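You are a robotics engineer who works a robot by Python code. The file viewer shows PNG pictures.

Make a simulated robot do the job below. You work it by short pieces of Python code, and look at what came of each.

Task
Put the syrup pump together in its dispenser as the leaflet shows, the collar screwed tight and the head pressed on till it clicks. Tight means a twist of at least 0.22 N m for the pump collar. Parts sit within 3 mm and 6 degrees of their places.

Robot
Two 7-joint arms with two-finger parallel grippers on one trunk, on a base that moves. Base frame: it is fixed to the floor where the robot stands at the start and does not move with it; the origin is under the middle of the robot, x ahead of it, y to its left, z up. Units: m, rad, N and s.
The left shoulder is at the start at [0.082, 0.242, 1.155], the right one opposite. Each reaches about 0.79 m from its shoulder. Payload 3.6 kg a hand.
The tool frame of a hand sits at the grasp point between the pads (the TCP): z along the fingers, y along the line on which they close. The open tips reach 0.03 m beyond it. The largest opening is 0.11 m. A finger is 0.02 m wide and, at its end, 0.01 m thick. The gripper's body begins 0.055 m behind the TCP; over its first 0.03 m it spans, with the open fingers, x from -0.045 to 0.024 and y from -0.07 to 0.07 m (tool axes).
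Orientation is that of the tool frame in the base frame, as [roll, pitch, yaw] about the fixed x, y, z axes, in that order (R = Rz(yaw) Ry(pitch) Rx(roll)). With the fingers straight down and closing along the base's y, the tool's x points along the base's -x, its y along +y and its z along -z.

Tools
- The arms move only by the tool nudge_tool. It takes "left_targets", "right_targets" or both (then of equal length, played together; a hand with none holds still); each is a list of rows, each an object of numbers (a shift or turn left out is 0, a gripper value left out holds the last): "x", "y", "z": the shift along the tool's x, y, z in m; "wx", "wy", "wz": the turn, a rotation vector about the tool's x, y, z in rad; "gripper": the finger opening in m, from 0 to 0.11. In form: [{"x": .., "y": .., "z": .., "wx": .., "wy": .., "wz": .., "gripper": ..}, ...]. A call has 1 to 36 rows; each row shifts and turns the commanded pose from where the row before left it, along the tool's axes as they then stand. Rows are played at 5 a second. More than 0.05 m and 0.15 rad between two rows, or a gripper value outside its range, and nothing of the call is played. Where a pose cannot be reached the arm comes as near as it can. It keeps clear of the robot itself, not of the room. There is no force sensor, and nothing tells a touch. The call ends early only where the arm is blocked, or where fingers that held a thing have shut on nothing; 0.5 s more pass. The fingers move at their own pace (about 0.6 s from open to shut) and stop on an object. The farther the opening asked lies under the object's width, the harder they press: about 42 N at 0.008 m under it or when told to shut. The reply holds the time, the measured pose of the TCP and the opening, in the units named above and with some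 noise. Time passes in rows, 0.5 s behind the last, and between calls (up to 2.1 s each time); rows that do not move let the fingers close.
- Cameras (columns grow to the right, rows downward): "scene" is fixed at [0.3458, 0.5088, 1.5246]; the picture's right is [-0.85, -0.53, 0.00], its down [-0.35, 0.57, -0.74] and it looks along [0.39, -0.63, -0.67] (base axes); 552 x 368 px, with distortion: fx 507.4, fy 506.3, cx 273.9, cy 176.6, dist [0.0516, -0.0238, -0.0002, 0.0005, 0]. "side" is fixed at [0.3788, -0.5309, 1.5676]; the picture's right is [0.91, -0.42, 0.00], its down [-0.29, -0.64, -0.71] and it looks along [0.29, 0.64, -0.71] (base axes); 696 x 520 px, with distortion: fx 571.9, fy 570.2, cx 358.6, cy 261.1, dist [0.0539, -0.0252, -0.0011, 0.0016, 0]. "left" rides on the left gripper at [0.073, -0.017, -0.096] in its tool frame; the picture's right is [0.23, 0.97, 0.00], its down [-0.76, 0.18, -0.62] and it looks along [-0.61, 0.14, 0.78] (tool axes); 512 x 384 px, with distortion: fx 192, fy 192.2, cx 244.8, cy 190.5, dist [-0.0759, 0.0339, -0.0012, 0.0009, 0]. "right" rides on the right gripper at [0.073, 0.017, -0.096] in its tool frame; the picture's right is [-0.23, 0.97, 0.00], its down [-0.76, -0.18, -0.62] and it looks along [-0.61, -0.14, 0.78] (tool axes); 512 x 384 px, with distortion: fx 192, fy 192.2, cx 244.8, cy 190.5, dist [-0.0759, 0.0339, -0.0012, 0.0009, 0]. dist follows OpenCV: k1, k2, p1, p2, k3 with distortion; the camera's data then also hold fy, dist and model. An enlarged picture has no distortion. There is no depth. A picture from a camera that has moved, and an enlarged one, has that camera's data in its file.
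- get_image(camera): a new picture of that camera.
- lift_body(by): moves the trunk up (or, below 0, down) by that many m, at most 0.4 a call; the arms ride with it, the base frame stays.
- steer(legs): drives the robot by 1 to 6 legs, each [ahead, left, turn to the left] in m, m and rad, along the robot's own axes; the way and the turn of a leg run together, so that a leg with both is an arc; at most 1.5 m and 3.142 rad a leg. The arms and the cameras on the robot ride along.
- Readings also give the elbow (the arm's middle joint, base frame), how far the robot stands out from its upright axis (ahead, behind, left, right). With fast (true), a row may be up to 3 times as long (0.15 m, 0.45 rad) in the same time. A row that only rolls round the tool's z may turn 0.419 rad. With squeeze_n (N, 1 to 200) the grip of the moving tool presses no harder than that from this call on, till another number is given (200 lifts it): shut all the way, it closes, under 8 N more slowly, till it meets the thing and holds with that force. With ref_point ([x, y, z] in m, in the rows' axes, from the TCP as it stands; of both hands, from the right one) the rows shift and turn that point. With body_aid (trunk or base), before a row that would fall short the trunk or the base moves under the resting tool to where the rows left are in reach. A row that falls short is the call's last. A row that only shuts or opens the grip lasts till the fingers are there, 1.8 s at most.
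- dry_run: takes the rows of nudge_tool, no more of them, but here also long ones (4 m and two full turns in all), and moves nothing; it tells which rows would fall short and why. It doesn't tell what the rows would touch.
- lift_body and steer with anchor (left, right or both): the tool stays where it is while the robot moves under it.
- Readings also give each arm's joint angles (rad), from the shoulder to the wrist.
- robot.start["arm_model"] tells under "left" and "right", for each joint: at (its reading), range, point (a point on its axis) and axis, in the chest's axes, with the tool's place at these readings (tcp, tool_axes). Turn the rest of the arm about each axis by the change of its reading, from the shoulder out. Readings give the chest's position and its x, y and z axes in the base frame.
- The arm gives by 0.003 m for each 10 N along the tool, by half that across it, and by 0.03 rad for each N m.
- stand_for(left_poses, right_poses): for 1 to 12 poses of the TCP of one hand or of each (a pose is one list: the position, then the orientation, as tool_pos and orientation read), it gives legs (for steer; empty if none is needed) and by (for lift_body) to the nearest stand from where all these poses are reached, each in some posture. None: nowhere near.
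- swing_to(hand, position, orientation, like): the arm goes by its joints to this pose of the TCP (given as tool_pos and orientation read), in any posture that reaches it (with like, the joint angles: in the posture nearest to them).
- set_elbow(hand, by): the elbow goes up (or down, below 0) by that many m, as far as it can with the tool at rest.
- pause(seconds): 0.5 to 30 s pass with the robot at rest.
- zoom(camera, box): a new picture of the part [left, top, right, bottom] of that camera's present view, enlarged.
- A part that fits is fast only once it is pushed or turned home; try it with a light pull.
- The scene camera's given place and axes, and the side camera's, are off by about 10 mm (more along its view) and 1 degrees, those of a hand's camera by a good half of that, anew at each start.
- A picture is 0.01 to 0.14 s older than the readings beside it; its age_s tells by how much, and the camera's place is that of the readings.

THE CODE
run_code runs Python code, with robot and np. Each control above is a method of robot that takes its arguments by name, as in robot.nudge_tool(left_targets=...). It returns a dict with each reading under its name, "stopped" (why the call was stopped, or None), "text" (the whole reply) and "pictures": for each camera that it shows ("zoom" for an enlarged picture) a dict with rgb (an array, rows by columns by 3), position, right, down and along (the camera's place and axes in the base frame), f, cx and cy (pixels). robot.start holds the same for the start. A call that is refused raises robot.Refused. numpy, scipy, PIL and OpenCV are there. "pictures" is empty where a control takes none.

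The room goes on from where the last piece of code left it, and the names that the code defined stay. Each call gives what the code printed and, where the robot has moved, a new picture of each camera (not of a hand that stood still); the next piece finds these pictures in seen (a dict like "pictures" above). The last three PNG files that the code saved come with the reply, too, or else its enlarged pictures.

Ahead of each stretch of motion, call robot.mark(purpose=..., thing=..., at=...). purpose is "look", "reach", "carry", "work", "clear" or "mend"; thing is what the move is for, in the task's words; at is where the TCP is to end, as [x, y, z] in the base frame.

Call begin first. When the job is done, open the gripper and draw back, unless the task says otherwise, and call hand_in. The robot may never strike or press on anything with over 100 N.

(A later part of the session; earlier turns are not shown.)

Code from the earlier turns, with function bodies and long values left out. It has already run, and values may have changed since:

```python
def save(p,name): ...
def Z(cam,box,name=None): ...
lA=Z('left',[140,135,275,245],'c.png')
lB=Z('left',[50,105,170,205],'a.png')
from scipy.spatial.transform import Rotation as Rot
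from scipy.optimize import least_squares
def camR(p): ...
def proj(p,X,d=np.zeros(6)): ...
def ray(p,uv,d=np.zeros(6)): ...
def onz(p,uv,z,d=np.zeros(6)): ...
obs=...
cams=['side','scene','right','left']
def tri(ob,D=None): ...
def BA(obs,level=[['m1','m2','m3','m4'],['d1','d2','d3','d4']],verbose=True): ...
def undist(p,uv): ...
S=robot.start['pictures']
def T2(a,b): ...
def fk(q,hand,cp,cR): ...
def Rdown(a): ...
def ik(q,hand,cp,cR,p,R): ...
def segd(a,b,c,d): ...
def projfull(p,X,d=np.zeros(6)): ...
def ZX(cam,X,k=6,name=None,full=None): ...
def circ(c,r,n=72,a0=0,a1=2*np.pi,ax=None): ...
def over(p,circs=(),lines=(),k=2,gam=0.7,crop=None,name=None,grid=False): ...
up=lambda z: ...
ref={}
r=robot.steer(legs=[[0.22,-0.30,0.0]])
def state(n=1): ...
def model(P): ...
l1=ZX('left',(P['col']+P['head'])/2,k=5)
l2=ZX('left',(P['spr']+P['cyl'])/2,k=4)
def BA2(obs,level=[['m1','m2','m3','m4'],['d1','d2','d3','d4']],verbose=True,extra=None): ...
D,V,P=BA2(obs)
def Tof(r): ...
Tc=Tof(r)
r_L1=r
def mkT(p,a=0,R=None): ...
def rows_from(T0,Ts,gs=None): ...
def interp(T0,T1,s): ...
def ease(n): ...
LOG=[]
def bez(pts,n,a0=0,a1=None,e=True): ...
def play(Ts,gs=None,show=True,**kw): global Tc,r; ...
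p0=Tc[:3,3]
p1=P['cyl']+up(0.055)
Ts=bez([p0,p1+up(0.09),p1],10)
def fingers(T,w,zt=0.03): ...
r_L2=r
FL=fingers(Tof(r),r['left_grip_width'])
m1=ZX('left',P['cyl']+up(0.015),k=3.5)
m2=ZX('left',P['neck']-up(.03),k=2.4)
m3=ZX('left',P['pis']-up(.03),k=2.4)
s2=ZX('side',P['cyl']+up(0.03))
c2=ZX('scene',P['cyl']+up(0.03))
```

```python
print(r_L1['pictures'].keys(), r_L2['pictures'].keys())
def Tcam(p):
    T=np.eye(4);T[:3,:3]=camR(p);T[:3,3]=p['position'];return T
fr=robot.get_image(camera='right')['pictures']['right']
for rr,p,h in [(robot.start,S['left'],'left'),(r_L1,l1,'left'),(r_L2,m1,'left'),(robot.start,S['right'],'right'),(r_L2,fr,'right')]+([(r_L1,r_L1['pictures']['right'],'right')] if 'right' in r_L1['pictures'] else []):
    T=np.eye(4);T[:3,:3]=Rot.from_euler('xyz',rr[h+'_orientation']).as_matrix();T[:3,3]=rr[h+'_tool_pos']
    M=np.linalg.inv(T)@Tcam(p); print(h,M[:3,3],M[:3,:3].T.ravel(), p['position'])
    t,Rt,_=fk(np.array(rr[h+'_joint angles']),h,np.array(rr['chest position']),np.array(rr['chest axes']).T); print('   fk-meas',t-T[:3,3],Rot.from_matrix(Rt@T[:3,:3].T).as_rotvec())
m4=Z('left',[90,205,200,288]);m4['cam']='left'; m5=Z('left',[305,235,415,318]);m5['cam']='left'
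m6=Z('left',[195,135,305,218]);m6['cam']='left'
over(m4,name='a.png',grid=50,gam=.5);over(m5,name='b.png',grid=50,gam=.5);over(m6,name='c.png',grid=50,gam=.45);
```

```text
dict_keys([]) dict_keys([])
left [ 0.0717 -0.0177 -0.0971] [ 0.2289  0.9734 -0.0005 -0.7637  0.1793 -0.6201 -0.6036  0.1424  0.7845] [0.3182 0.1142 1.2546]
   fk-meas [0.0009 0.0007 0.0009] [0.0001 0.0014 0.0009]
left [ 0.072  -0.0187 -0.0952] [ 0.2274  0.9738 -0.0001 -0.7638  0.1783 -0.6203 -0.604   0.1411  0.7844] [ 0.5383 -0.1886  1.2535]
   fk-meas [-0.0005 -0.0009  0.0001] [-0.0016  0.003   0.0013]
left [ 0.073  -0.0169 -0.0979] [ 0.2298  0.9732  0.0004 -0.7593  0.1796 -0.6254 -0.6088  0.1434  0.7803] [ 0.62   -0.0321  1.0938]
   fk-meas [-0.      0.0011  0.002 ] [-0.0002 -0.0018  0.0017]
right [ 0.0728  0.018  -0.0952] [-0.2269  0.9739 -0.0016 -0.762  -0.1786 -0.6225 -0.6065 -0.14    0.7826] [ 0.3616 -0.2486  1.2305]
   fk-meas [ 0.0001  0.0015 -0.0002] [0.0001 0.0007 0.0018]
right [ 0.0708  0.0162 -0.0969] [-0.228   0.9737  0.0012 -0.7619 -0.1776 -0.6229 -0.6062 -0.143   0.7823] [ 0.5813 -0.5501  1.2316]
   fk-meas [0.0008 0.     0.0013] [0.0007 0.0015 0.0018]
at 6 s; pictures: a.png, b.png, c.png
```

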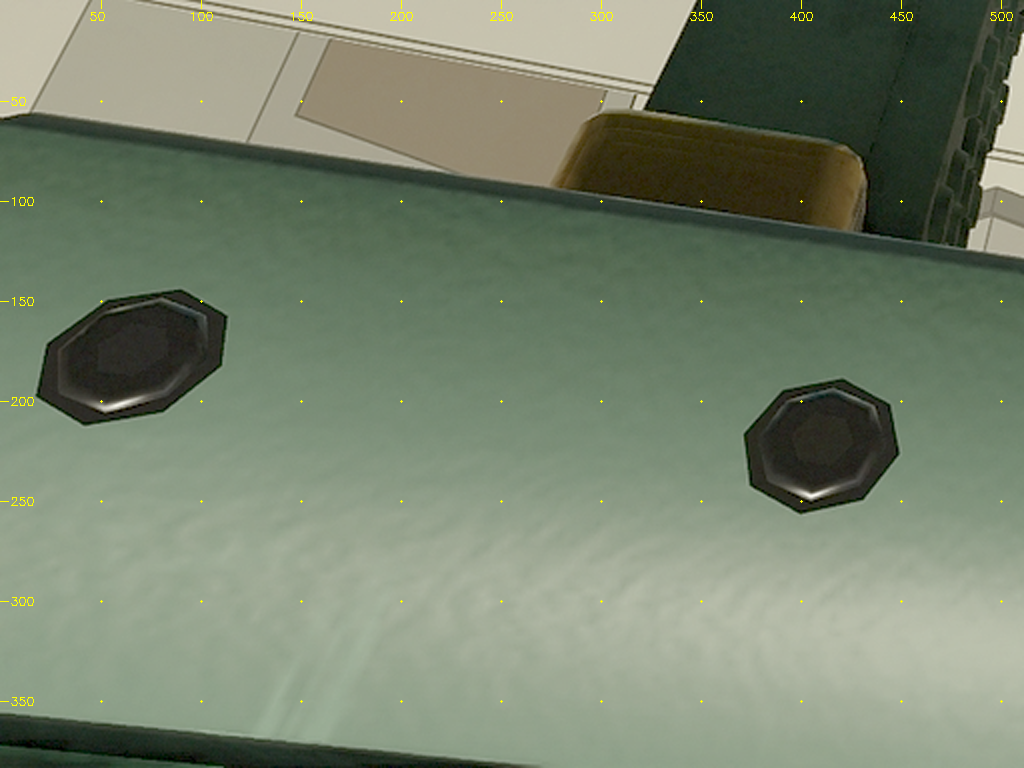

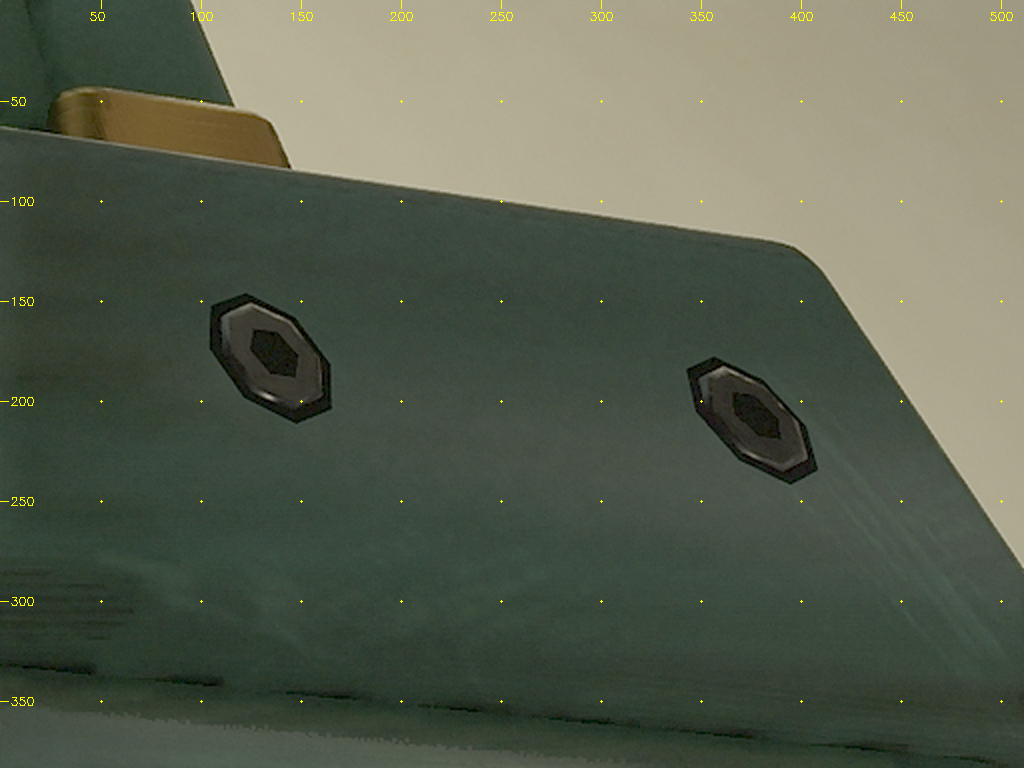

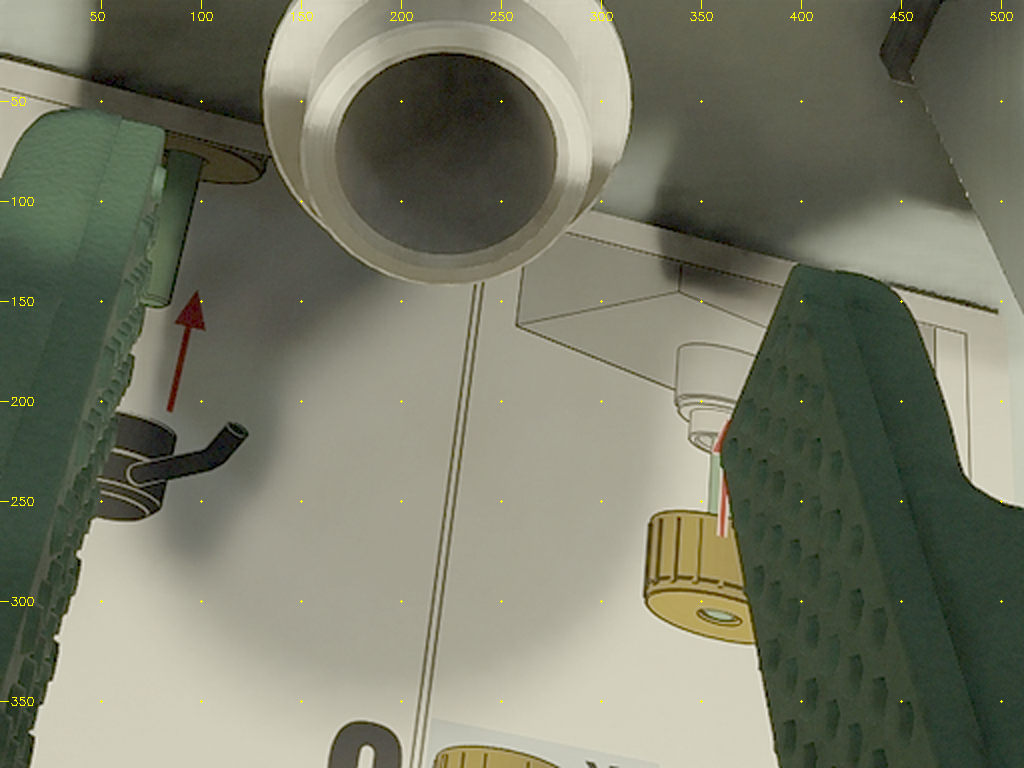

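```python
M0=np.eye(4); M0[:3,3]=[0.0725,-0.017,-0.0962]
rt=np.array([0.228,0.9737,0]);rt/=np.linalg.norm(rt); sz=0.7828; al=np.array([-rt[1],rt[0],0])*np.sqrt(1-sz*sz)+up(sz); M0[:3,:3]=np.array([rt,np.cross(al,rt),al]).T
def Ttool(p): return Tcam(p)@np.linalg.inv(M0)
for p in (m1,m2,m3,m4,m5,m6): p['view']='L2'
TV={'L0':Ttool(lA),'L1':Ttool(l1),'L2':Ttool(m1)}
for v in TV: print(v,TV[v][:3,3],Rot.from_matrix(TV[v][:3,:3]@Rdown(0).T).as_rotvec())
add={'neck':[(m2,309.8,230.3)],'cyl':[(m1,258.7,167.3),(m6,222.3,79.5),(m3,454,326.8)],'pis':[(m3,235.3,209.5)],'col':[(m3,163,119)],'spr':[(m3,363,109)],
'm2':[(m3,33,161.5)],'d1':[(m2,260,27)],'d2':[(m2,96,272.5)],'d3':[(m2,285.5,316.5)],'d4':[(m2,507,115)],'bolt':[(m2,51,65.5)]}
for n in add: obs[n]+=add[n]
# tool-fixed points: (picture, view, function of tool parameters, u, v, sigma)
tip=lambda sx,sy,w:(lambda g:np.array([sx*g[0],sy*(w/2+g[2]),g[1]]))
scr=lambda sy,i:(lambda g:np.array([g[3],sy*g[5+i],g[4]]))
G0=np.array([.0092,.029,.0003,.024,-.062,.05,.025]);GS=np.array([.0007,.003,.0005,.001,.01,.01,.01])
tobs=[(m6,'L2',tip(1,1,.05),396,132,3),(m6,'L2',tip(-1,1,.05),360,227,4),(m6,'L2',tip(1,-1,.05),81,64,3),
(lB,'L0',tip(1,-1,.11),490.5,137,3),(lB,'L0',tip(-1,-1,.11),492,222,4),(l2,'L1',tip(1,1,.11),324,319,3),
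(s2,'L2',tip(1,1,.05),261.5,217.5,1.5),(s2,'L2',tip(-1,1,.05),328.5,196,1.5),
(m4,'L2',scr(-1,0),65,176.5,1.5),(m4,'L2',scr(-1,1),410.5,220.5,1.5),(m5,'L2',scr(1,1),136,175.5,1.5),(m5,'L2',scr(1,0),377.5,206.5,1.5),
(s2,'L2',scr(-1,0),376,134.5,1),(s2,'L2',scr(-1,1),330.5,75.5,1)]
def dT(d):
    T=np.eye(4);T[:3,:3]=Rot.from_rotvec(d[3:]).as_matrix();T[:3,3]=d[:3];return T
def projT(p,Tw,X):
    c=(X-Tw[:3,3])@Tw[:3,:3]; return np.array([p['f']*c[0]/c[2]+p['cx'],p['f']*c[1]/c[2]+p['cy']])
VS={'L0':(.003,.003),'R0':(.003,.003),'L1':(.001,.002)}
def BA3(verbose=True):
    level=[['m1','m2','m3','m4'],['d1','d2','d3','d4']]
    names=list(obs); views=sorted({p['view'] for n in names for p,_,_ in obs[n] if 'view' in p}|{t[1] for t in tobs})
    o=31+6*len(views)
    x0=np.r_[np.zeros(24),G0,np.zeros(6*len(views)),np.concatenate([tri(obs[n],D) for n in names])]
    for n in names:
        for p,_,_ in obs[n]: p['T']=Tcam(p)
    for t in tobs: t[0]['T']=Tcam(t[0])
    iM=np.linalg.inv(M0)
    def unpack(x):
        return ({c:x[6*i:6*i+6] for i,c in enumerate(cams)},x[24:31],{v:x[31+6*i:37+6*i] for i,v in enumerate(views)},{n:x[o+3*i:o+3+3*i] for i,n in enumerate(names)})
    def res(x,rep=False):
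        D,g,V,P=unpack(x); r=[]; DT={c:dT(D[c]) for c in D}; VT={v:dT(V[v]) for v in V}
        def cw(p):
            if p['cam']=='left': return p['T']@iM@VT[p['view']]@M0@DT['left']
            if p['cam']=='right': return p['T']@VT[p['view']]@DT['right']
            return p['T']@DT[p['cam']]
        for n in names:
            e=[projT(p,cw(p),P[n])-[u,v] for p,u,v in obs[n]]
            if rep: print(n,P[n],np.round(np.linalg.norm(e,axis=1),1))
            r+=list(np.ravel(e)/(1.6 if n[0]=='m' or n=='head' else 1))
        for p,v,f,a,b,s in tobs:
            X=(TV[v]@VT[v]@np.r_[f(g),1])[:3]; e=projT(p,cw(p),X)-[a,b]; r+=list(e/s)
            if rep: print('  t',p['cam'],v,np.round(e,1))
        for c in cams:
            k=1 if c in('side','scene') else 0.55
            r+=list(D[c]/(k*np.array([.006,.006,.01,.01,.01,.01])))
        for v in views:
            a,b=VS.get(v,(.0003,.001)); r+=list(V[v]/np.array([a]*3+[b]*3))
        for gg in level:
            zz=np.array([P[n][2] for n in gg]); r+=list((zz-zz.mean())/0.0002)
        r+=list((np.mean([P[k] for k in('d1','d2','d3','d4')],0)-P['neck'])[:2]/0.0002)+list((g-G0)/GS)
        return np.array(r)
    s=least_squares(res,x0,x_scale=0.01); D_,g,V,P=unpack(s.x)
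    sd=np.sqrt(np.diag(np.linalg.inv(s.jac.T@s.jac)))
    if verbose:
        print('cost',s.cost,len(s.fun)-len(s.x),'g',g,sd[24:31],'sd neck',sd[o:o+3],'sd cyl',sd[o+3:o+6])
        for i,c in enumerate(cams): print(c,D_[c],sd[6*i:6*i+6])
        for v in views: print(v,V[v])
        res(s.x,True)
    return D_,g,V,P
D,G,V,P=BA3()
```

```text
L0 [0.3907 0.1313 1.1584] [ 0.0005 -0.0002  0.0004]
L1 [ 0.6107 -0.1714  1.1572] [0.0021 0.0015 0.    ]
L2 [ 0.6922 -0.0147  0.9974] [-0.0011  0.002   0.0065]
cost 34.97546264068162 161 g [ 0.0095  0.0287  0.0006  0.0232 -0.0649  0.0458  0.0251] [0.0002 0.0021 0.0003 0.0004 0.0021 0.0004 0.0002] sd neck [0.0006 0.0008 0.0022] sd cyl [0.0006 0.0004 0.0022]
side [-0.0003 -0.002   0.005   0.0054  0.0047  0.0012] [0.0023 0.0021 0.003  0.002  0.0027 0.0022]
scene [ 0.0007 -0.0041  0.0087 -0.0012  0.0083 -0.0002] [0.0023 0.0026 0.0036 0.0025 0.0027 0.0028]
right [-0.0031 -0.0002  0.0004  0.001  -0.0011 -0.0009] [0.0025 0.0025 0.0032 0.0039 0.004  0.0033]
left [ 0.0001 -0.002  -0.0013 -0.0027  0.0028 -0.0023] [0.0002 0.0013 0.0017 0.0024 0.0019 0.0014]
L0 [-0.0004 -0.0005  0.0001 -0.     -0.0007  0.    ]
L1 [ 0.0002  0.0009 -0.001   0.0005 -0.0001 -0.0024]
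L2 [-0.     -0.      0.0001 -0.0001  0.0001  0.0005]
R0 [-0.0025 -0.0001  0.0001  0.0003 -0.0003 -0.0003]
neck [0.6767 0.1338 0.951 ] [0.4 1.2 1.3 1.  0.9 1.2]
cyl [ 0.6917 -0.0164  0.9453] [0.3 0.7 1.4 1.  0.3 1.  1. ]
pis [ 0.6929 -0.1211  0.8741] [0.  0.5 0.1 0.1 0.1 0.4 0.8]
col [ 0.6747 -0.1757  0.8198] [0.6 0.1 0.2 0.3 0.9 0.6 0.6 0.1]
head [ 0.634  -0.2345  0.8161] [1.6 1.5 0.8 3.1 1. ]
spr [ 0.6447 -0.0744  0.831 ] [0.1 0.4 0.  0.4 0.5]
m1 [ 0.6037 -0.2672  0.7881] [1.7 0.3 2.2 1.5 1.3]
m2 [ 0.7223 -0.2715  0.7882] [0.9 0.6 0.4 1.9 0.8 1.4]
m3 [0.6141 0.021  0.7881] [0.3 1.3 0.5 1.  1.5 1.1]
m4 [0.7325 0.0172 0.7881] [0.2 0.7]
d1 [0.6206 0.0812 0.93  ] [0.7 1.  0.9 0.8 0.4 0.4]
d2 [0.7293 0.0776 0.9301] [0.4 0.9 2.  0.3 0.4]
d3 [0.7332 0.1864 0.9301] [0.5 0.9 1.4 0.5 0.3]
d4 [0.6242 0.1899 0.9302] [0.6 0.8 0.9 0.4]
bolt [0.6746 0.0642 0.7878] [0.9 0.5 1.1 2.3 1.  0.6 0.6]
  t left L2 [-0.1 -0.5]
  t left L2 [-1.2 -4.3]
  t left L2 [0.8 0.8]
  t left L0 [-0.6  1.4]
  t left L0 [-1.1  2.8]
  t left L1 [ 0.3 -1.1]
  t side L2 [0.2 0.2]
  t side L2 [ 0.1 -0.3]
  t left L2 [-0.1 -0.4]
  t left L2 [ 0.2 -0.1]
  t left L2 [-0.1  0.3]
  t left L2 [0.  0.2]
  t side L2 [-0.1 -0.5]
  t side L2 [0.1 0.5]
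at 6 s; pictures: none, as the robot has not moved
```

```python
def sync(show=True):
    global Tc,full
    full=robot.get_image(camera='left')['pictures']['left']; full['cam']='left'
    T=Ttool(full)
    if show: print('actual',T[:3,3],'act-cmd mm',np.round((T[:3,3]-Tc[:3,3])*1e3,2),'rot vs cmd mrad',np.round(Rot.from_matrix(T[:3,:3]@Tc[:3,:3].T).as_rotvec()*1e3,1))
    Tc=T; return T
sync()
p0=Tc[:3,3]; p1=P['cyl']+up(0.0213)
play(bez([p0,p1+up(0.018),p1],5),[0.048,0.046,0.043,0.04,0.04]); sync()
FL=fingers(Tc,r['left_grip_width'],0.0293)
n1=ZX('left',P['cyl'],k=4); s3=ZX('side',P['cyl']); c3=ZX('scene',P['cyl'])
over(n1,model(P),FL,name='a.png',grid=50);over(s3,model(P),FL,name='b.png',grid=50,gam=.5,crop=(200,120,520,400),k=3);over(c3,model(P),FL,name='c.png',grid=50,gam=.5,crop=(140,50,420,300),k=3);
```

```text
actual [ 0.6922 -0.0147  0.9974] act-cmd mm [-2.17 -0.64  0.17] rot vs cmd mrad [-1.1  2.   6.5]
stop None t 7.2 cmd [ 0.6917 -0.0164  0.9666] meas-cmd mm [ 1.   0.5 -0.7] rot mrad [ 3.6 -1.  -3.6] grip 0.0401 q [1.906, 1.009, -1.77, 1.918, 2.185, -1.792, 1.452]
actual [ 0.6927 -0.0167  0.9663] act-cmd mm [ 1.08 -0.34 -0.36] rot vs cmd mrad [ 2.7 -2.9 -3.6]
at 7 s; pictures: scene, left, side, a.png, b.png, c.png
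```

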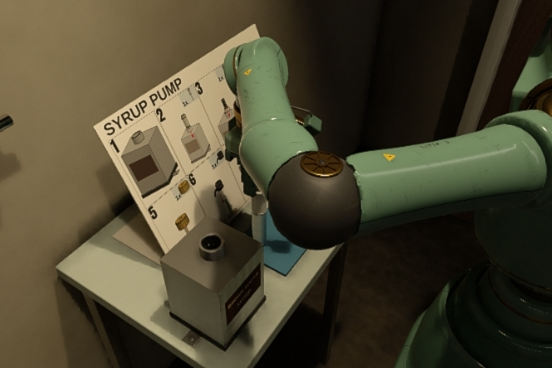

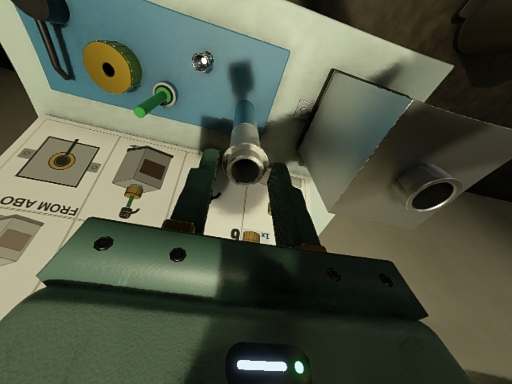

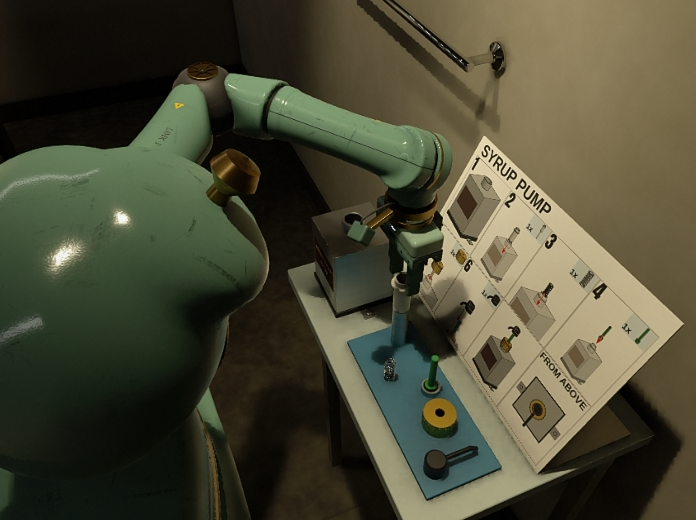

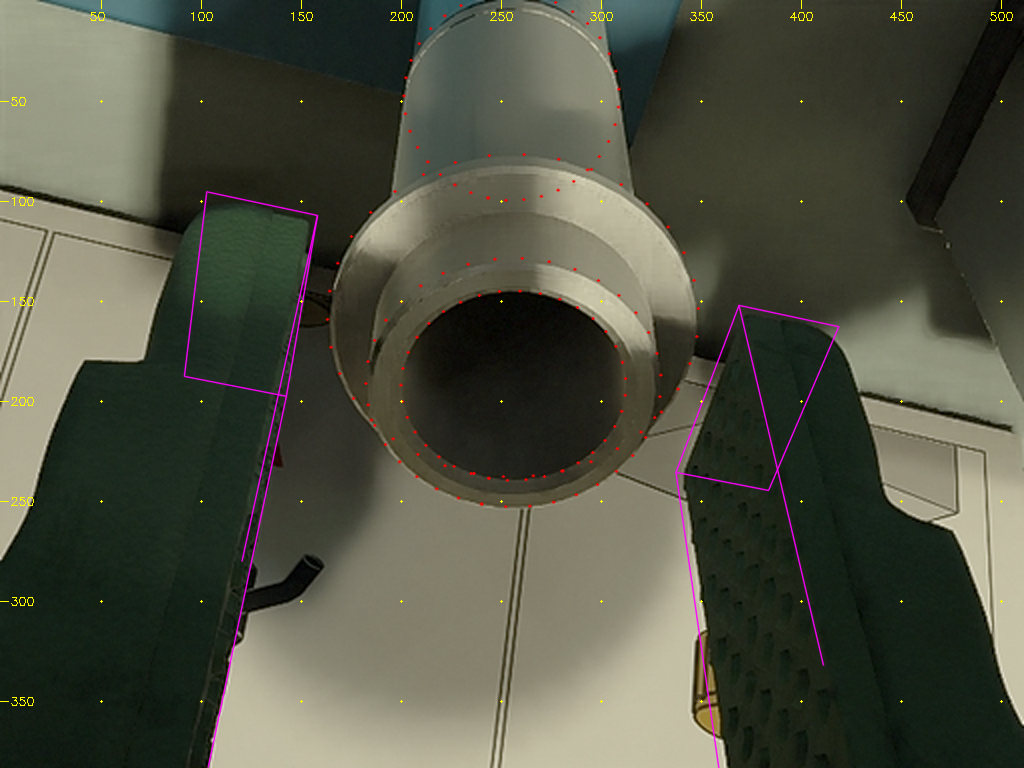

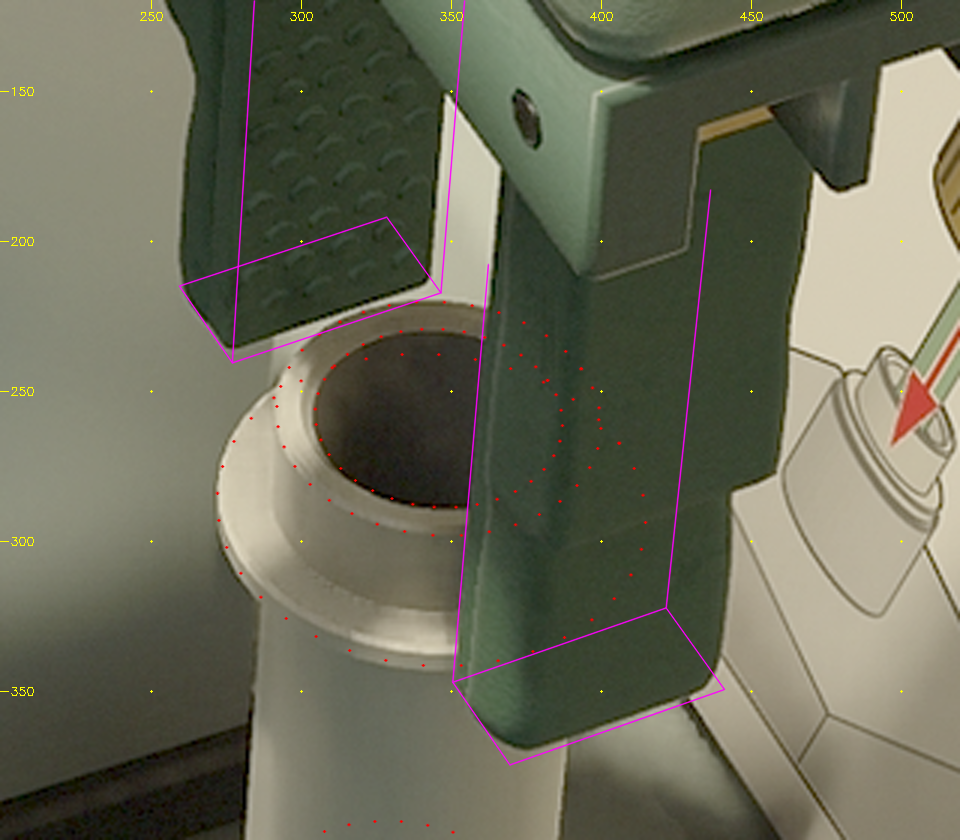

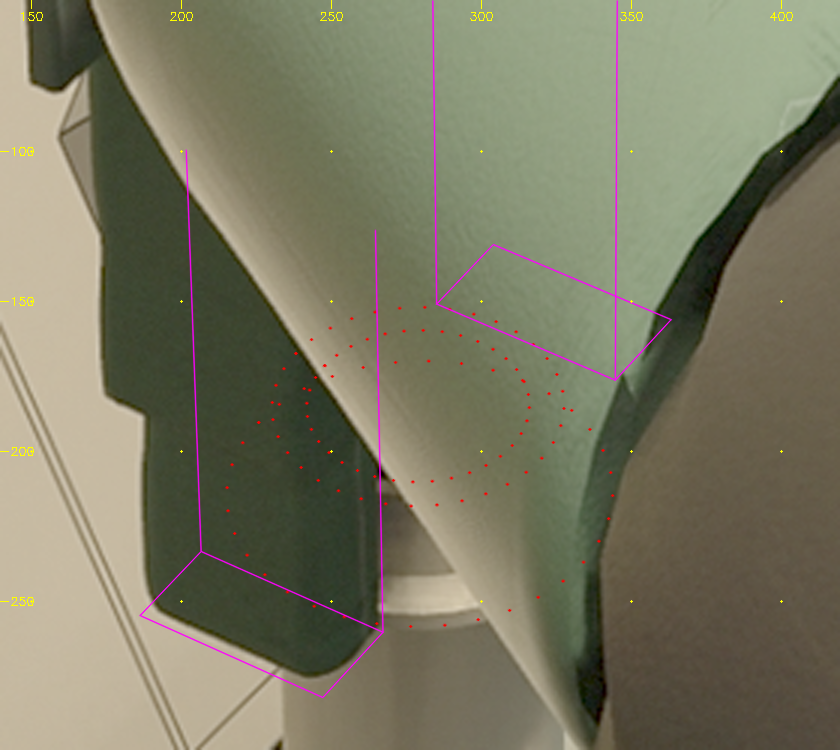

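```python
n1['view']='L3';TV['L3']=Tc.copy()
play([Tc.copy()],[0.021])
w=r['left_grip_width']; assert 0.023<w<0.029,w
sync()
cyl_t=(np.linalg.inv(Tc)@np.r_[P['cyl'],1])[:3]; print('cyl top in tool',cyl_t)
g0=ZX('left',P['cyl'],k=4)
robot.mark(purpose='carry',thing='pump cylinder',at=list(P['neck']+up(0.033)))
p0=Tc[:3,3].copy(); pa=p0+up(0.105)
pe=np.r_[P['neck'][0]+0.001,P['neck'][1],P['neck'][2]+0.018+0.157+0.021]
Ts=[mkT(p0+up(h)) for h in(0.004,0.014,0.03,0.052,0.078,0.105)]
B=bez([pa,pa+up(0.09),pe+[0,-0.09,0.02],pe+up(0.015),pe],100,e=False)
Ts+=[B[int(s*100)-1] for s in(0.13,0.26,0.39,0.52,0.65,0.77,0.87,0.94,0.98,1.0)]
print(np.array([T[:3,3] for T in Ts]))
d=robot.dry_run(left_targets=rows_from(Tc,Ts)); print(d['text'])
assert 'every row is in reach' in d['text']
play(Ts); sync()
def held(T,pt): return (T@np.r_[pt,1])[:3]
def cylm(T): return [(held(T,cyl_t+up(h)),rr) for h,rr in[(0,.0135),(.011,.018),(.066,.0135),(.155,.004)]]
a=ZX('side',P['neck']+up(0.05),k=5); b=ZX('scene',P['neck']+up(0.045),k=4.5); c=ZX('left',P['neck']+up(0.06),k=3)
over(a,model(P)+cylm(Tc),name='a.png',grid=50,gam=.6);over(b,model(P)+cylm(Tc),name='b.png',grid=50,gam=.6);over(c,model(P)+cylm(Tc),name='c.png',grid=50);
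```

```text
stop None t 8.0 cmd [ 0.6927 -0.0167  0.9663] meas-cmd mm [-0.4  1.1 -0.4] rot mrad [0.9 3.9 1. ] grip 0.0262 q [1.906, 1.011, -1.77, 1.918, 2.185, -1.792, 1.452]
actual [ 0.6923 -0.0163  0.9663] act-cmd mm [-0.41  0.35  0.01] rot vs cmd mrad [-0.6  1.1  0.1]
cyl top in tool [ 0.0007 -0.0001  0.0209]
[[ 0.6923 -0.0163  0.9703]
 [ 0.6923 -0.0163  0.9803]
 [ 0.6923 -0.0163  0.9963]
 [ 0.6923 -0.0163  1.0183]
 [ 0.6923 -0.0163  1.0443]
 [ 0.6923 -0.0163  1.0713]
 [ 0.6918 -0.0139  1.0981]
 [ 0.6899 -0.0043  1.1232]
 [ 0.687   0.0141  1.1425]
 [ 0.6838  0.0384  1.1537]
 [ 0.6812  0.0648  1.1586]
 [ 0.6794  0.0896  1.1594]
 [ 0.6783  0.1103  1.1575]
 [ 0.6778  0.1244  1.1542]
 [ 0.6777  0.1318  1.1505]
 [ 0.6777  0.1338  1.147 ]]
every row is in reach
stop None t 11.7 cmd [0.6777 0.1338 1.147 ] meas-cmd mm [ 0.8  1.1 -0.4] rot mrad [-2.6  2.  -1.6] grip 0.0262 q [2.395, 1.185, -1.833, 1.59, 2.777, -2.456, 1.367]
actual [0.6793 0.1348 1.1472] act-cmd mm [1.65 0.98 0.2 ] rot vs cmd mrad [-3.   1.9 -1.6]
at 12 s; pictures: scene, left, side, a.png, b.png, c.png
```

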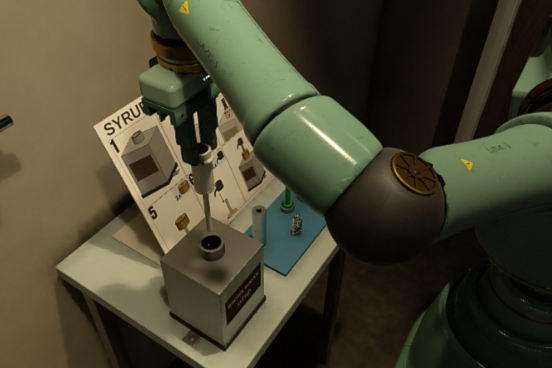

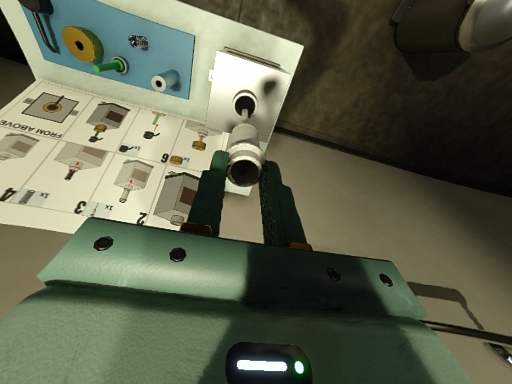

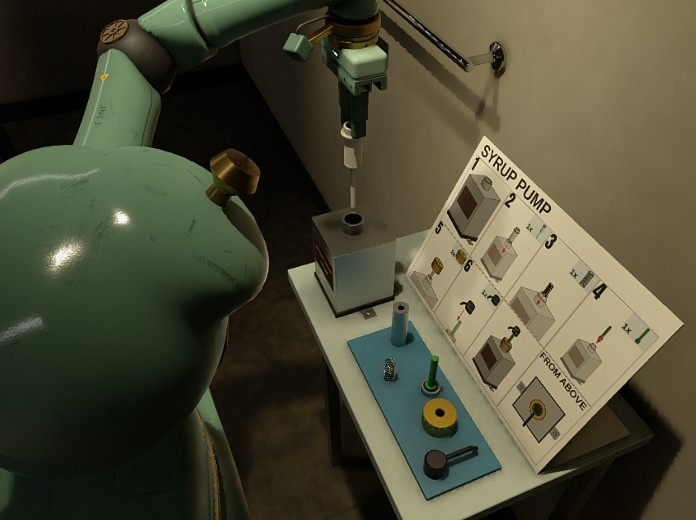

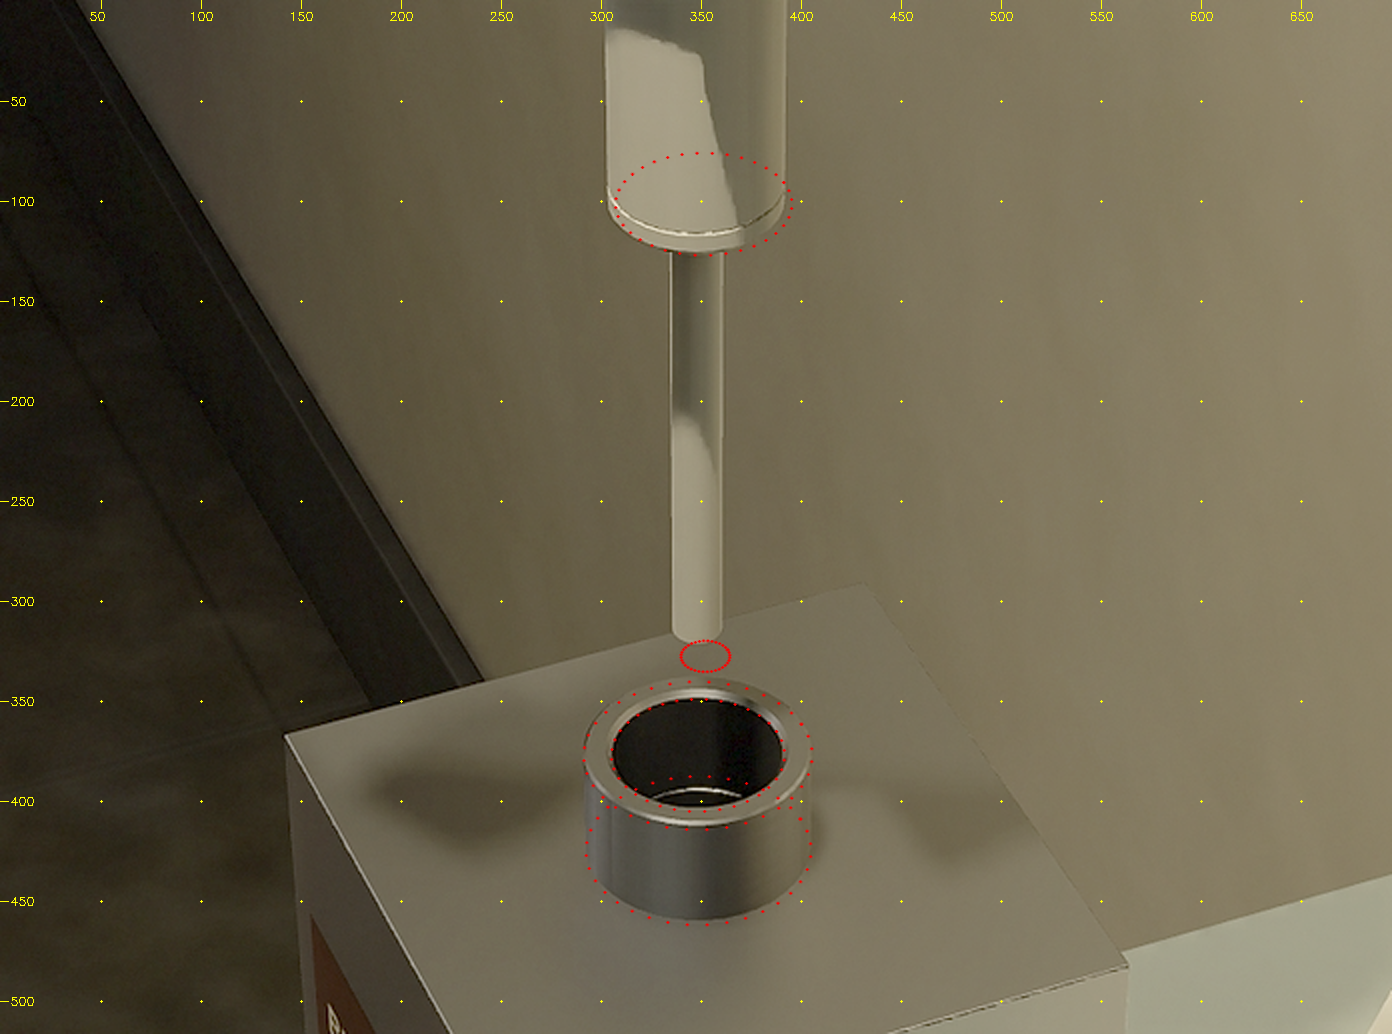

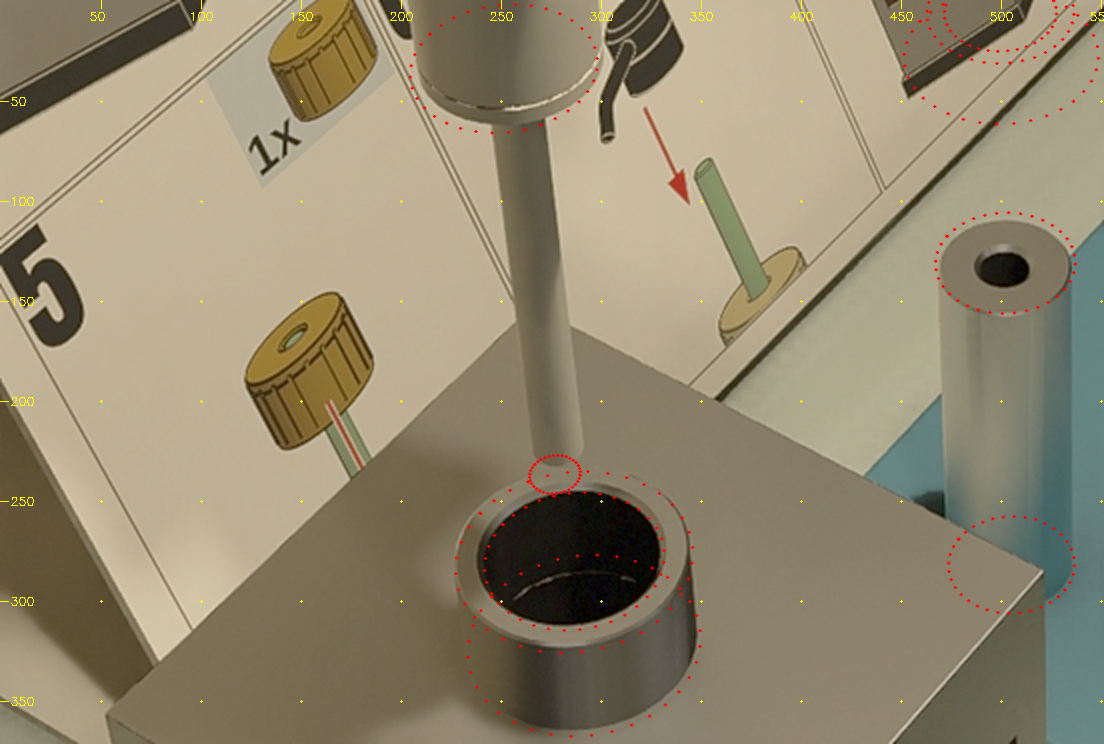

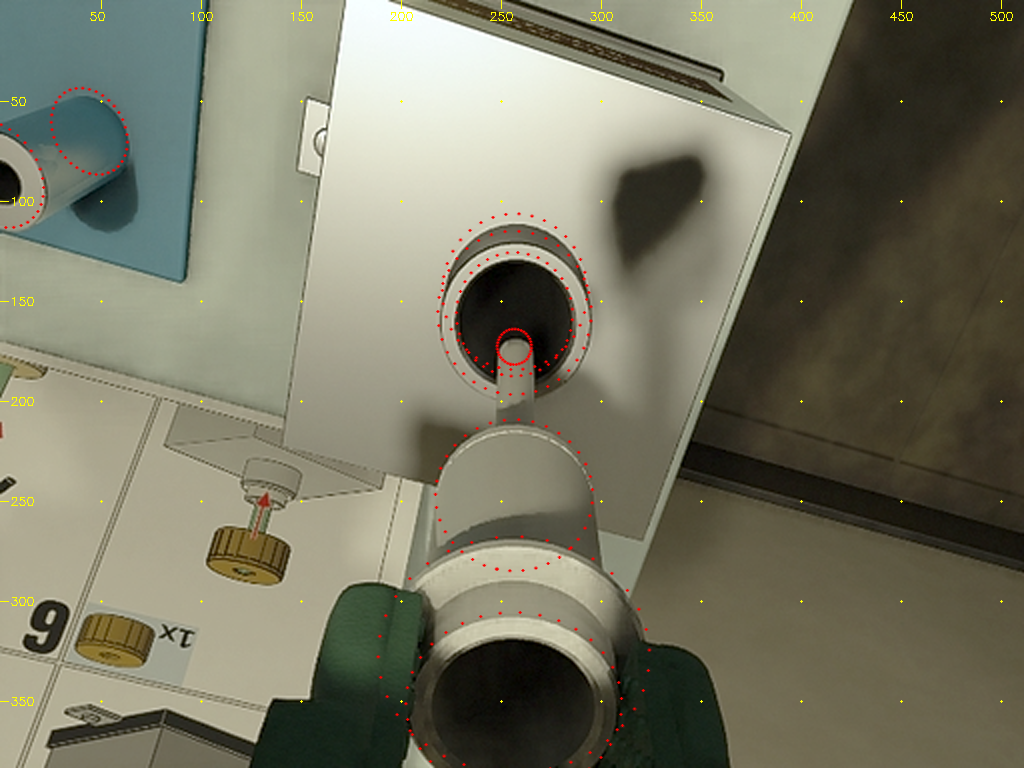

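```python
def azi(*ob):
    A=[];B=[]
    for p,u,v in ob:
        t,d=ray(p,(u,v),D[p['cam']]); n=np.array([-d[1],d[0]]);n/=np.linalg.norm(n);A.append(n);B.append(n@t[:2])
    return np.linalg.lstsq(np.array(A),np.array(B),rcond=None)[0]
print('body',azi((a,347.5,100),(b,254.5,30)),'tube',azi((a,347.8,310),(b,277.8,222)),'neck',azi((a,348,375),(b,283.8,277)),P['neck'])
from scipy.ndimage import map_coordinates,gaussian_filter
def fitcirc(p,c,rad,sgn=0,win=5,arcs=None,free_r=True,ch=None,it=3):
    # fits a level circle at height c[2] to the strongest edge near it; sgn=+1: brighter outside
    im=p['rgb'].astype(float); im=im.mean(2) if ch is None else im@np.array(ch); im=gaussian_filter(im,0.8)
    x=np.array([c[0],c[1],rad]); an=np.radians(np.concatenate([np.arange(u,v,4) for u,v in (arcs or [(0,360)])]))
    pts=lambda x:projfull(p,np.c_[x[0]+x[2]*np.cos(an),x[1]+x[2]*np.sin(an),0*an+c[2]],D[p['cam']])
    for k in range(it):
        U=pts(x); T=projfull(p,np.c_[x[0]+x[2]*np.cos(an+.01),x[1]+x[2]*np.sin(an+.01),0*an+c[2]],D[p['cam']])-U
        N=np.c_[T[:,1],-T[:,0]];N/=np.linalg.norm(N,axis=1)[:,None]; N*=np.sign(np.sum(N*(pts(x+[0,0,1e-4])-U),1))[:,None]
        w=win if k==0 else min(win,2.5); s=np.arange(-w,w+.01,.1); Q=U[:,None]+N[:,None]*s[None,:,None]
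        pr=map_coordinates(im,[Q[...,1],Q[...,0]],order=3,mode='nearest'); g=np.gradient(pr,axis=1); g=np.abs(g) if sgn==0 else g*sgn
        E=U+N*s[g.argmax(1)][:,None]
        f=lambda y:np.sum((pts(y if free_r else np.r_[y,rad])-E)*N,1)
        so=least_squares(f,x if free_r else x[:2],loss='cauchy',f_scale=0.7,x_scale=1e-3); x=so.x if free_r else np.r_[so.x,rad]
    return np.round(x*1e3,2),round(float(np.median(np.abs(so.fun))),2)
for p in (a,b,c,ref['neck','side'],ref['neck','scene']): print(p['cam'],fitcirc(p,P['neck']-up(0.0008),.0142,+1,win=6))
print('held rim, hand cam',fitcirc(g0,P['cyl']-up(.0008),.0103,+1,win=6), fitcirc(n1,P['cyl']-up(.0008),.0103,+1,win=6))
c2_=ZX('left',held(Tc,cyl_t),k=4); print(fitcirc(c2_,held(Tc,cyl_t)-up(.0008),.0103,+1,win=6),held(Tc,cyl_t))
t,Rt,_=fk(np.array(r['left_joint angles']),'left',np.array(r['chest position']),np.array(r['chest axes']).T);print(t,r['left_tool_pos'],r['chest position'])
```

```text
body [0.6772 0.1345] tube [0.6769 0.1346] neck [0.677  0.1348] [0.6767 0.1338 0.951 ]
side (array([677.23, 135.24,  14.22]), 0.1)
scene (array([677.88, 133.1 ,  14.28]), 0.2)
left (array([679.1 , 134.65,  15.2 ]), 0.09)
side (array([677.21, 135.11,  14.23]), 0.1)
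scene (array([677.73, 133.05,  14.26]), 0.19)
held rim, hand cam (array([692.46, -16.26,  10.33]), 0.1) (array([692.15, -16.22,  10.3 ]), 0.1)
(array([679.4 , 134.78,  10.32]), 0.1) [0.6786 0.1347 1.1263]
[0.6772 0.1361 1.148 ] [0.6785, 0.1349, 1.1466] [0.2824, -0.3011, 1.1588]
at 12 s; pictures: 088_zoom.png
```

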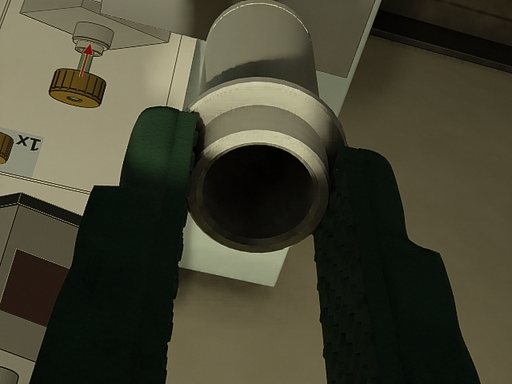

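```python
def sh(d,T=None,w=None):
    T=(Tc if T is None else T).copy();T[:3,3]+=d
    if w is not None: T[:3,:3]=Rot.from_rotvec(w).as_matrix()@T[:3,:3]
    return T
def line(d,n,w=None): return [sh(np.array(d)*s,w=None if w is None else np.array(w)*s) for s in ease(n)]
NK=np.array([0.6768,0.1343,0.952])
play(line([0,0.0002,-0.102],7)); sync()
a=ZX('side',NK+up(0.025)); b=ZX('scene',NK+up(0.025)); c=ZX('left',NK+up(0.02),k=4)
nk=[(NK,.019),(NK-up(.0008),.01425)]
over(a,nk+cylm(Tc)[:3],name='a.png',grid=25,gam=.6,crop=(230,80,470,420),k=3);over(b,nk+cylm(Tc)[:3],name='b.png',grid=25,gam=.6,crop=(150,0,410,368),k=3);over(c,nk+cylm(Tc)[:3],name='c.png',grid=50);
```

```text
stop None t 13.6 cmd [0.6793 0.135  1.0452] meas-cmd mm [-1.5  0.7 -2.1] rot mrad [0.4 0.1 0.1] grip 0.0262 q [2.115, 1.293, -1.766, 1.74, 2.429, -2.119, 1.171]
actual [0.6793 0.1344 1.0444] act-cmd mm [-0.01 -0.56 -0.85] rot vs cmd mrad [ 0.3 -2.   0.1]
at 14 s; pictures: scene, left, side, a.png, b.png, c.png
```

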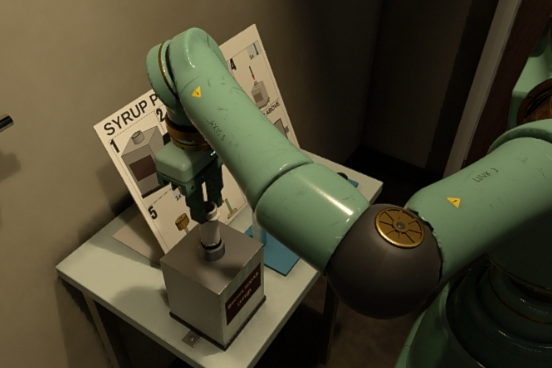

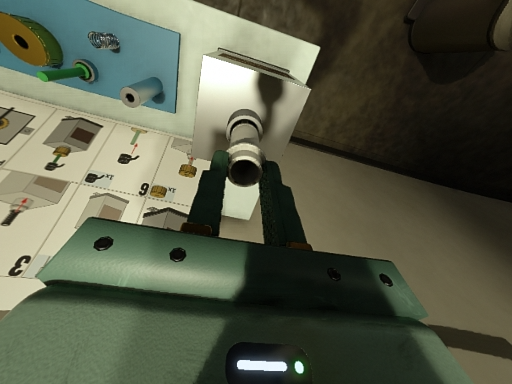

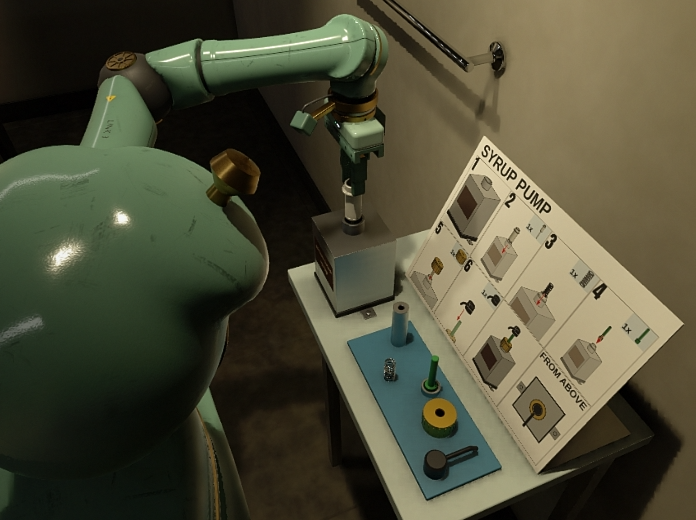

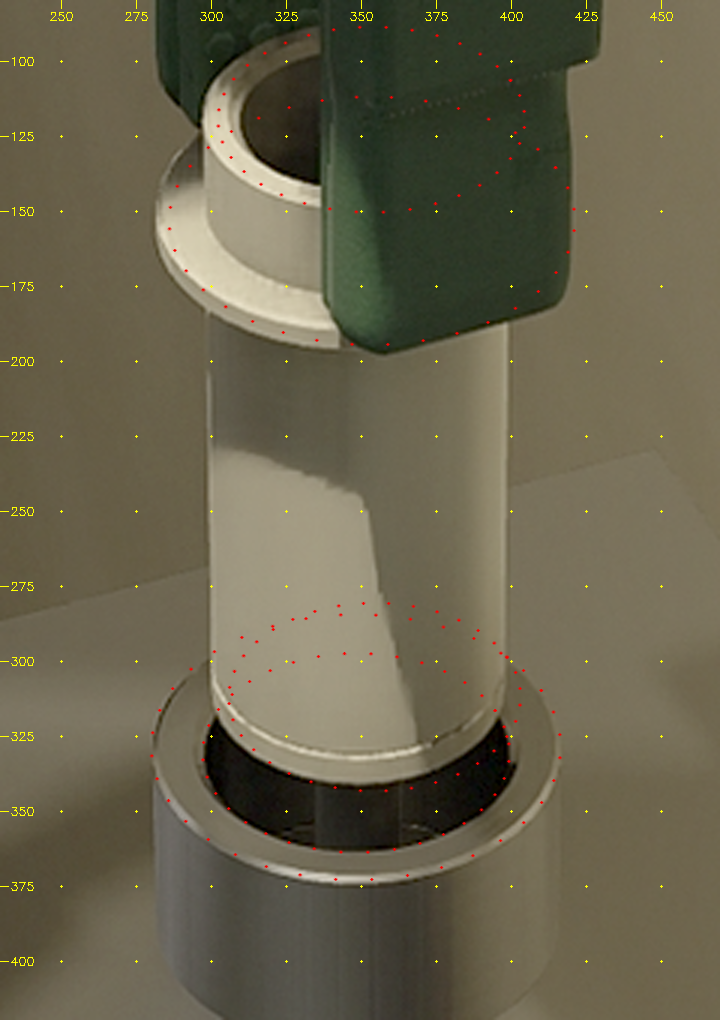

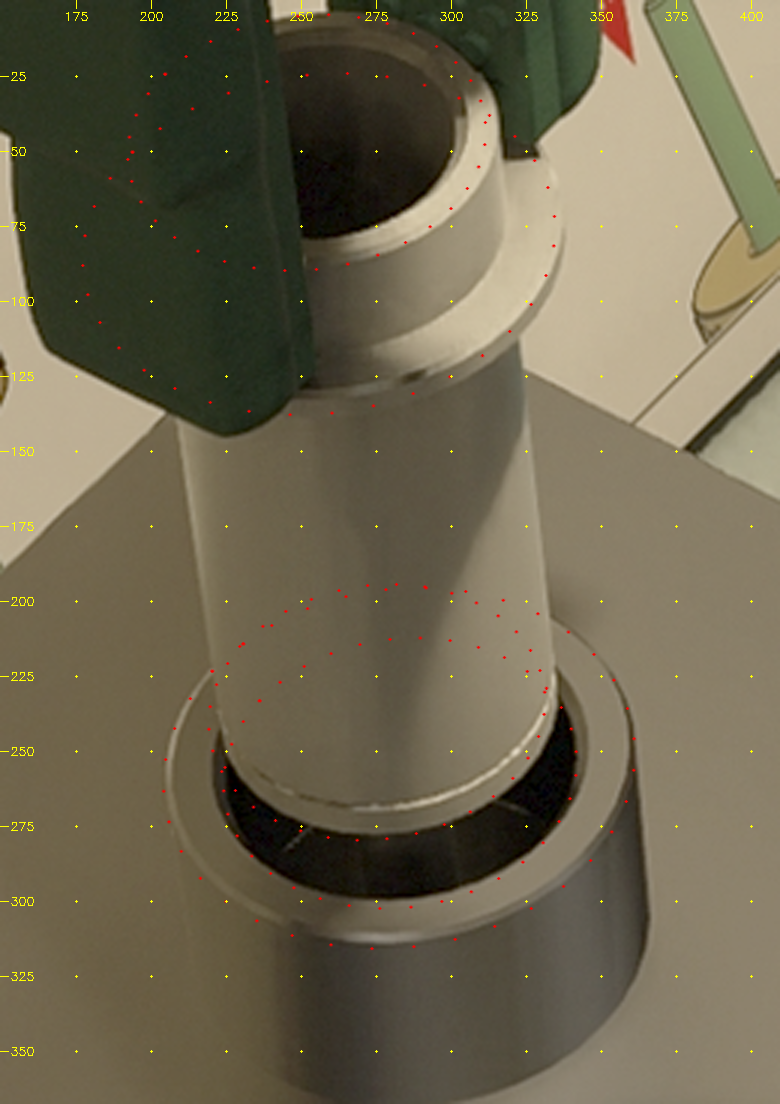

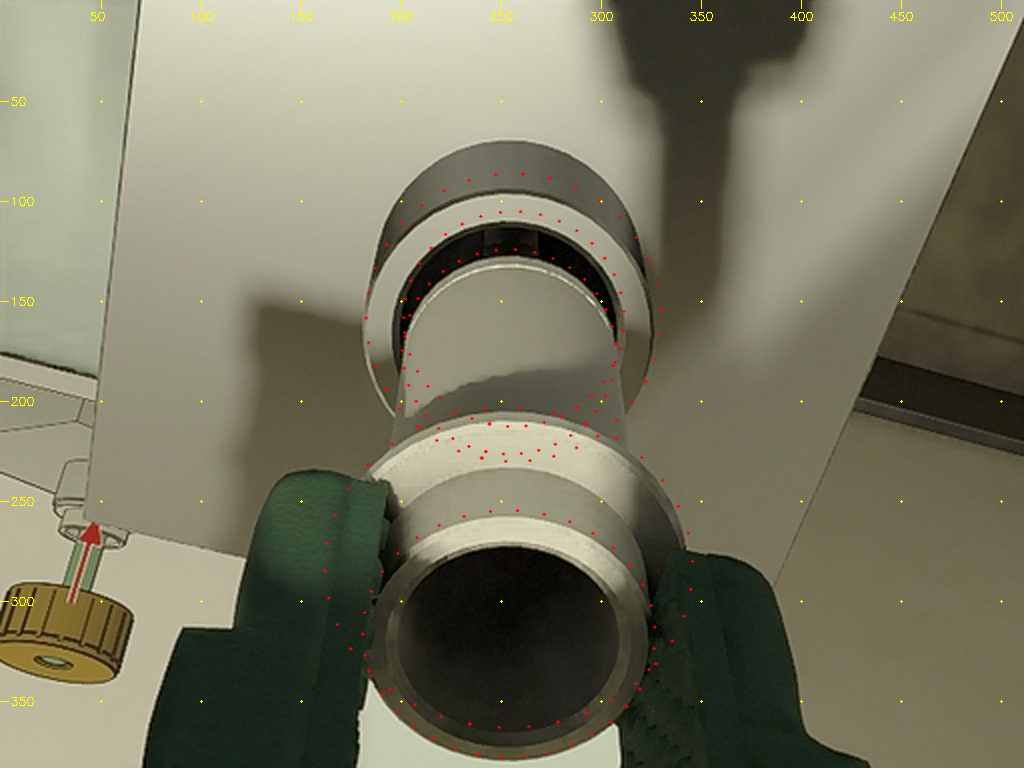

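```python
nxy=azi((a,348.5,331),(b,282.5,256)); bxy=azi((a,348.8,300),(b,278,230)); print(nxy,bxy)
e=np.r_[nxy-bxy,0]; assert np.linalg.norm(e)<0.0012
Ts=[sh(e-up(h)) for h in (0.002,0.005,0.008,0.012,0.019,0.029,0.040,0.050,0.056,0.0595)]
play(Ts); sync()
a=ZX('side',NK+up(0.01)); b=ZX('scene',NK+up(0.01))
over(a,nk,name='a.png',grid=25,gam=.6,crop=(230,150,470,400),k=3);over(b,nk,name='b.png',grid=25,gam=.6,crop=(150,80,410,340),k=3);
```

```text
[0.6769 0.1343] [0.6771 0.1346]
stop None t 15.9 cmd [0.6791 0.1342 0.9849] meas-cmd mm [ 0.2  0.6 -2.8] rot mrad [ 0.1  2.2 -0.1] grip 0.0262 q [1.965, 1.316, -1.77, 1.777, 2.25, -1.916, 1.07]
actual [0.6783 0.1347 0.9842] act-cmd mm [-0.81  0.51 -0.62] rot vs cmd mrad [ 0.1  1.7 -0.4]
at 16 s; pictures: scene, left, side, a.png, b.png
```

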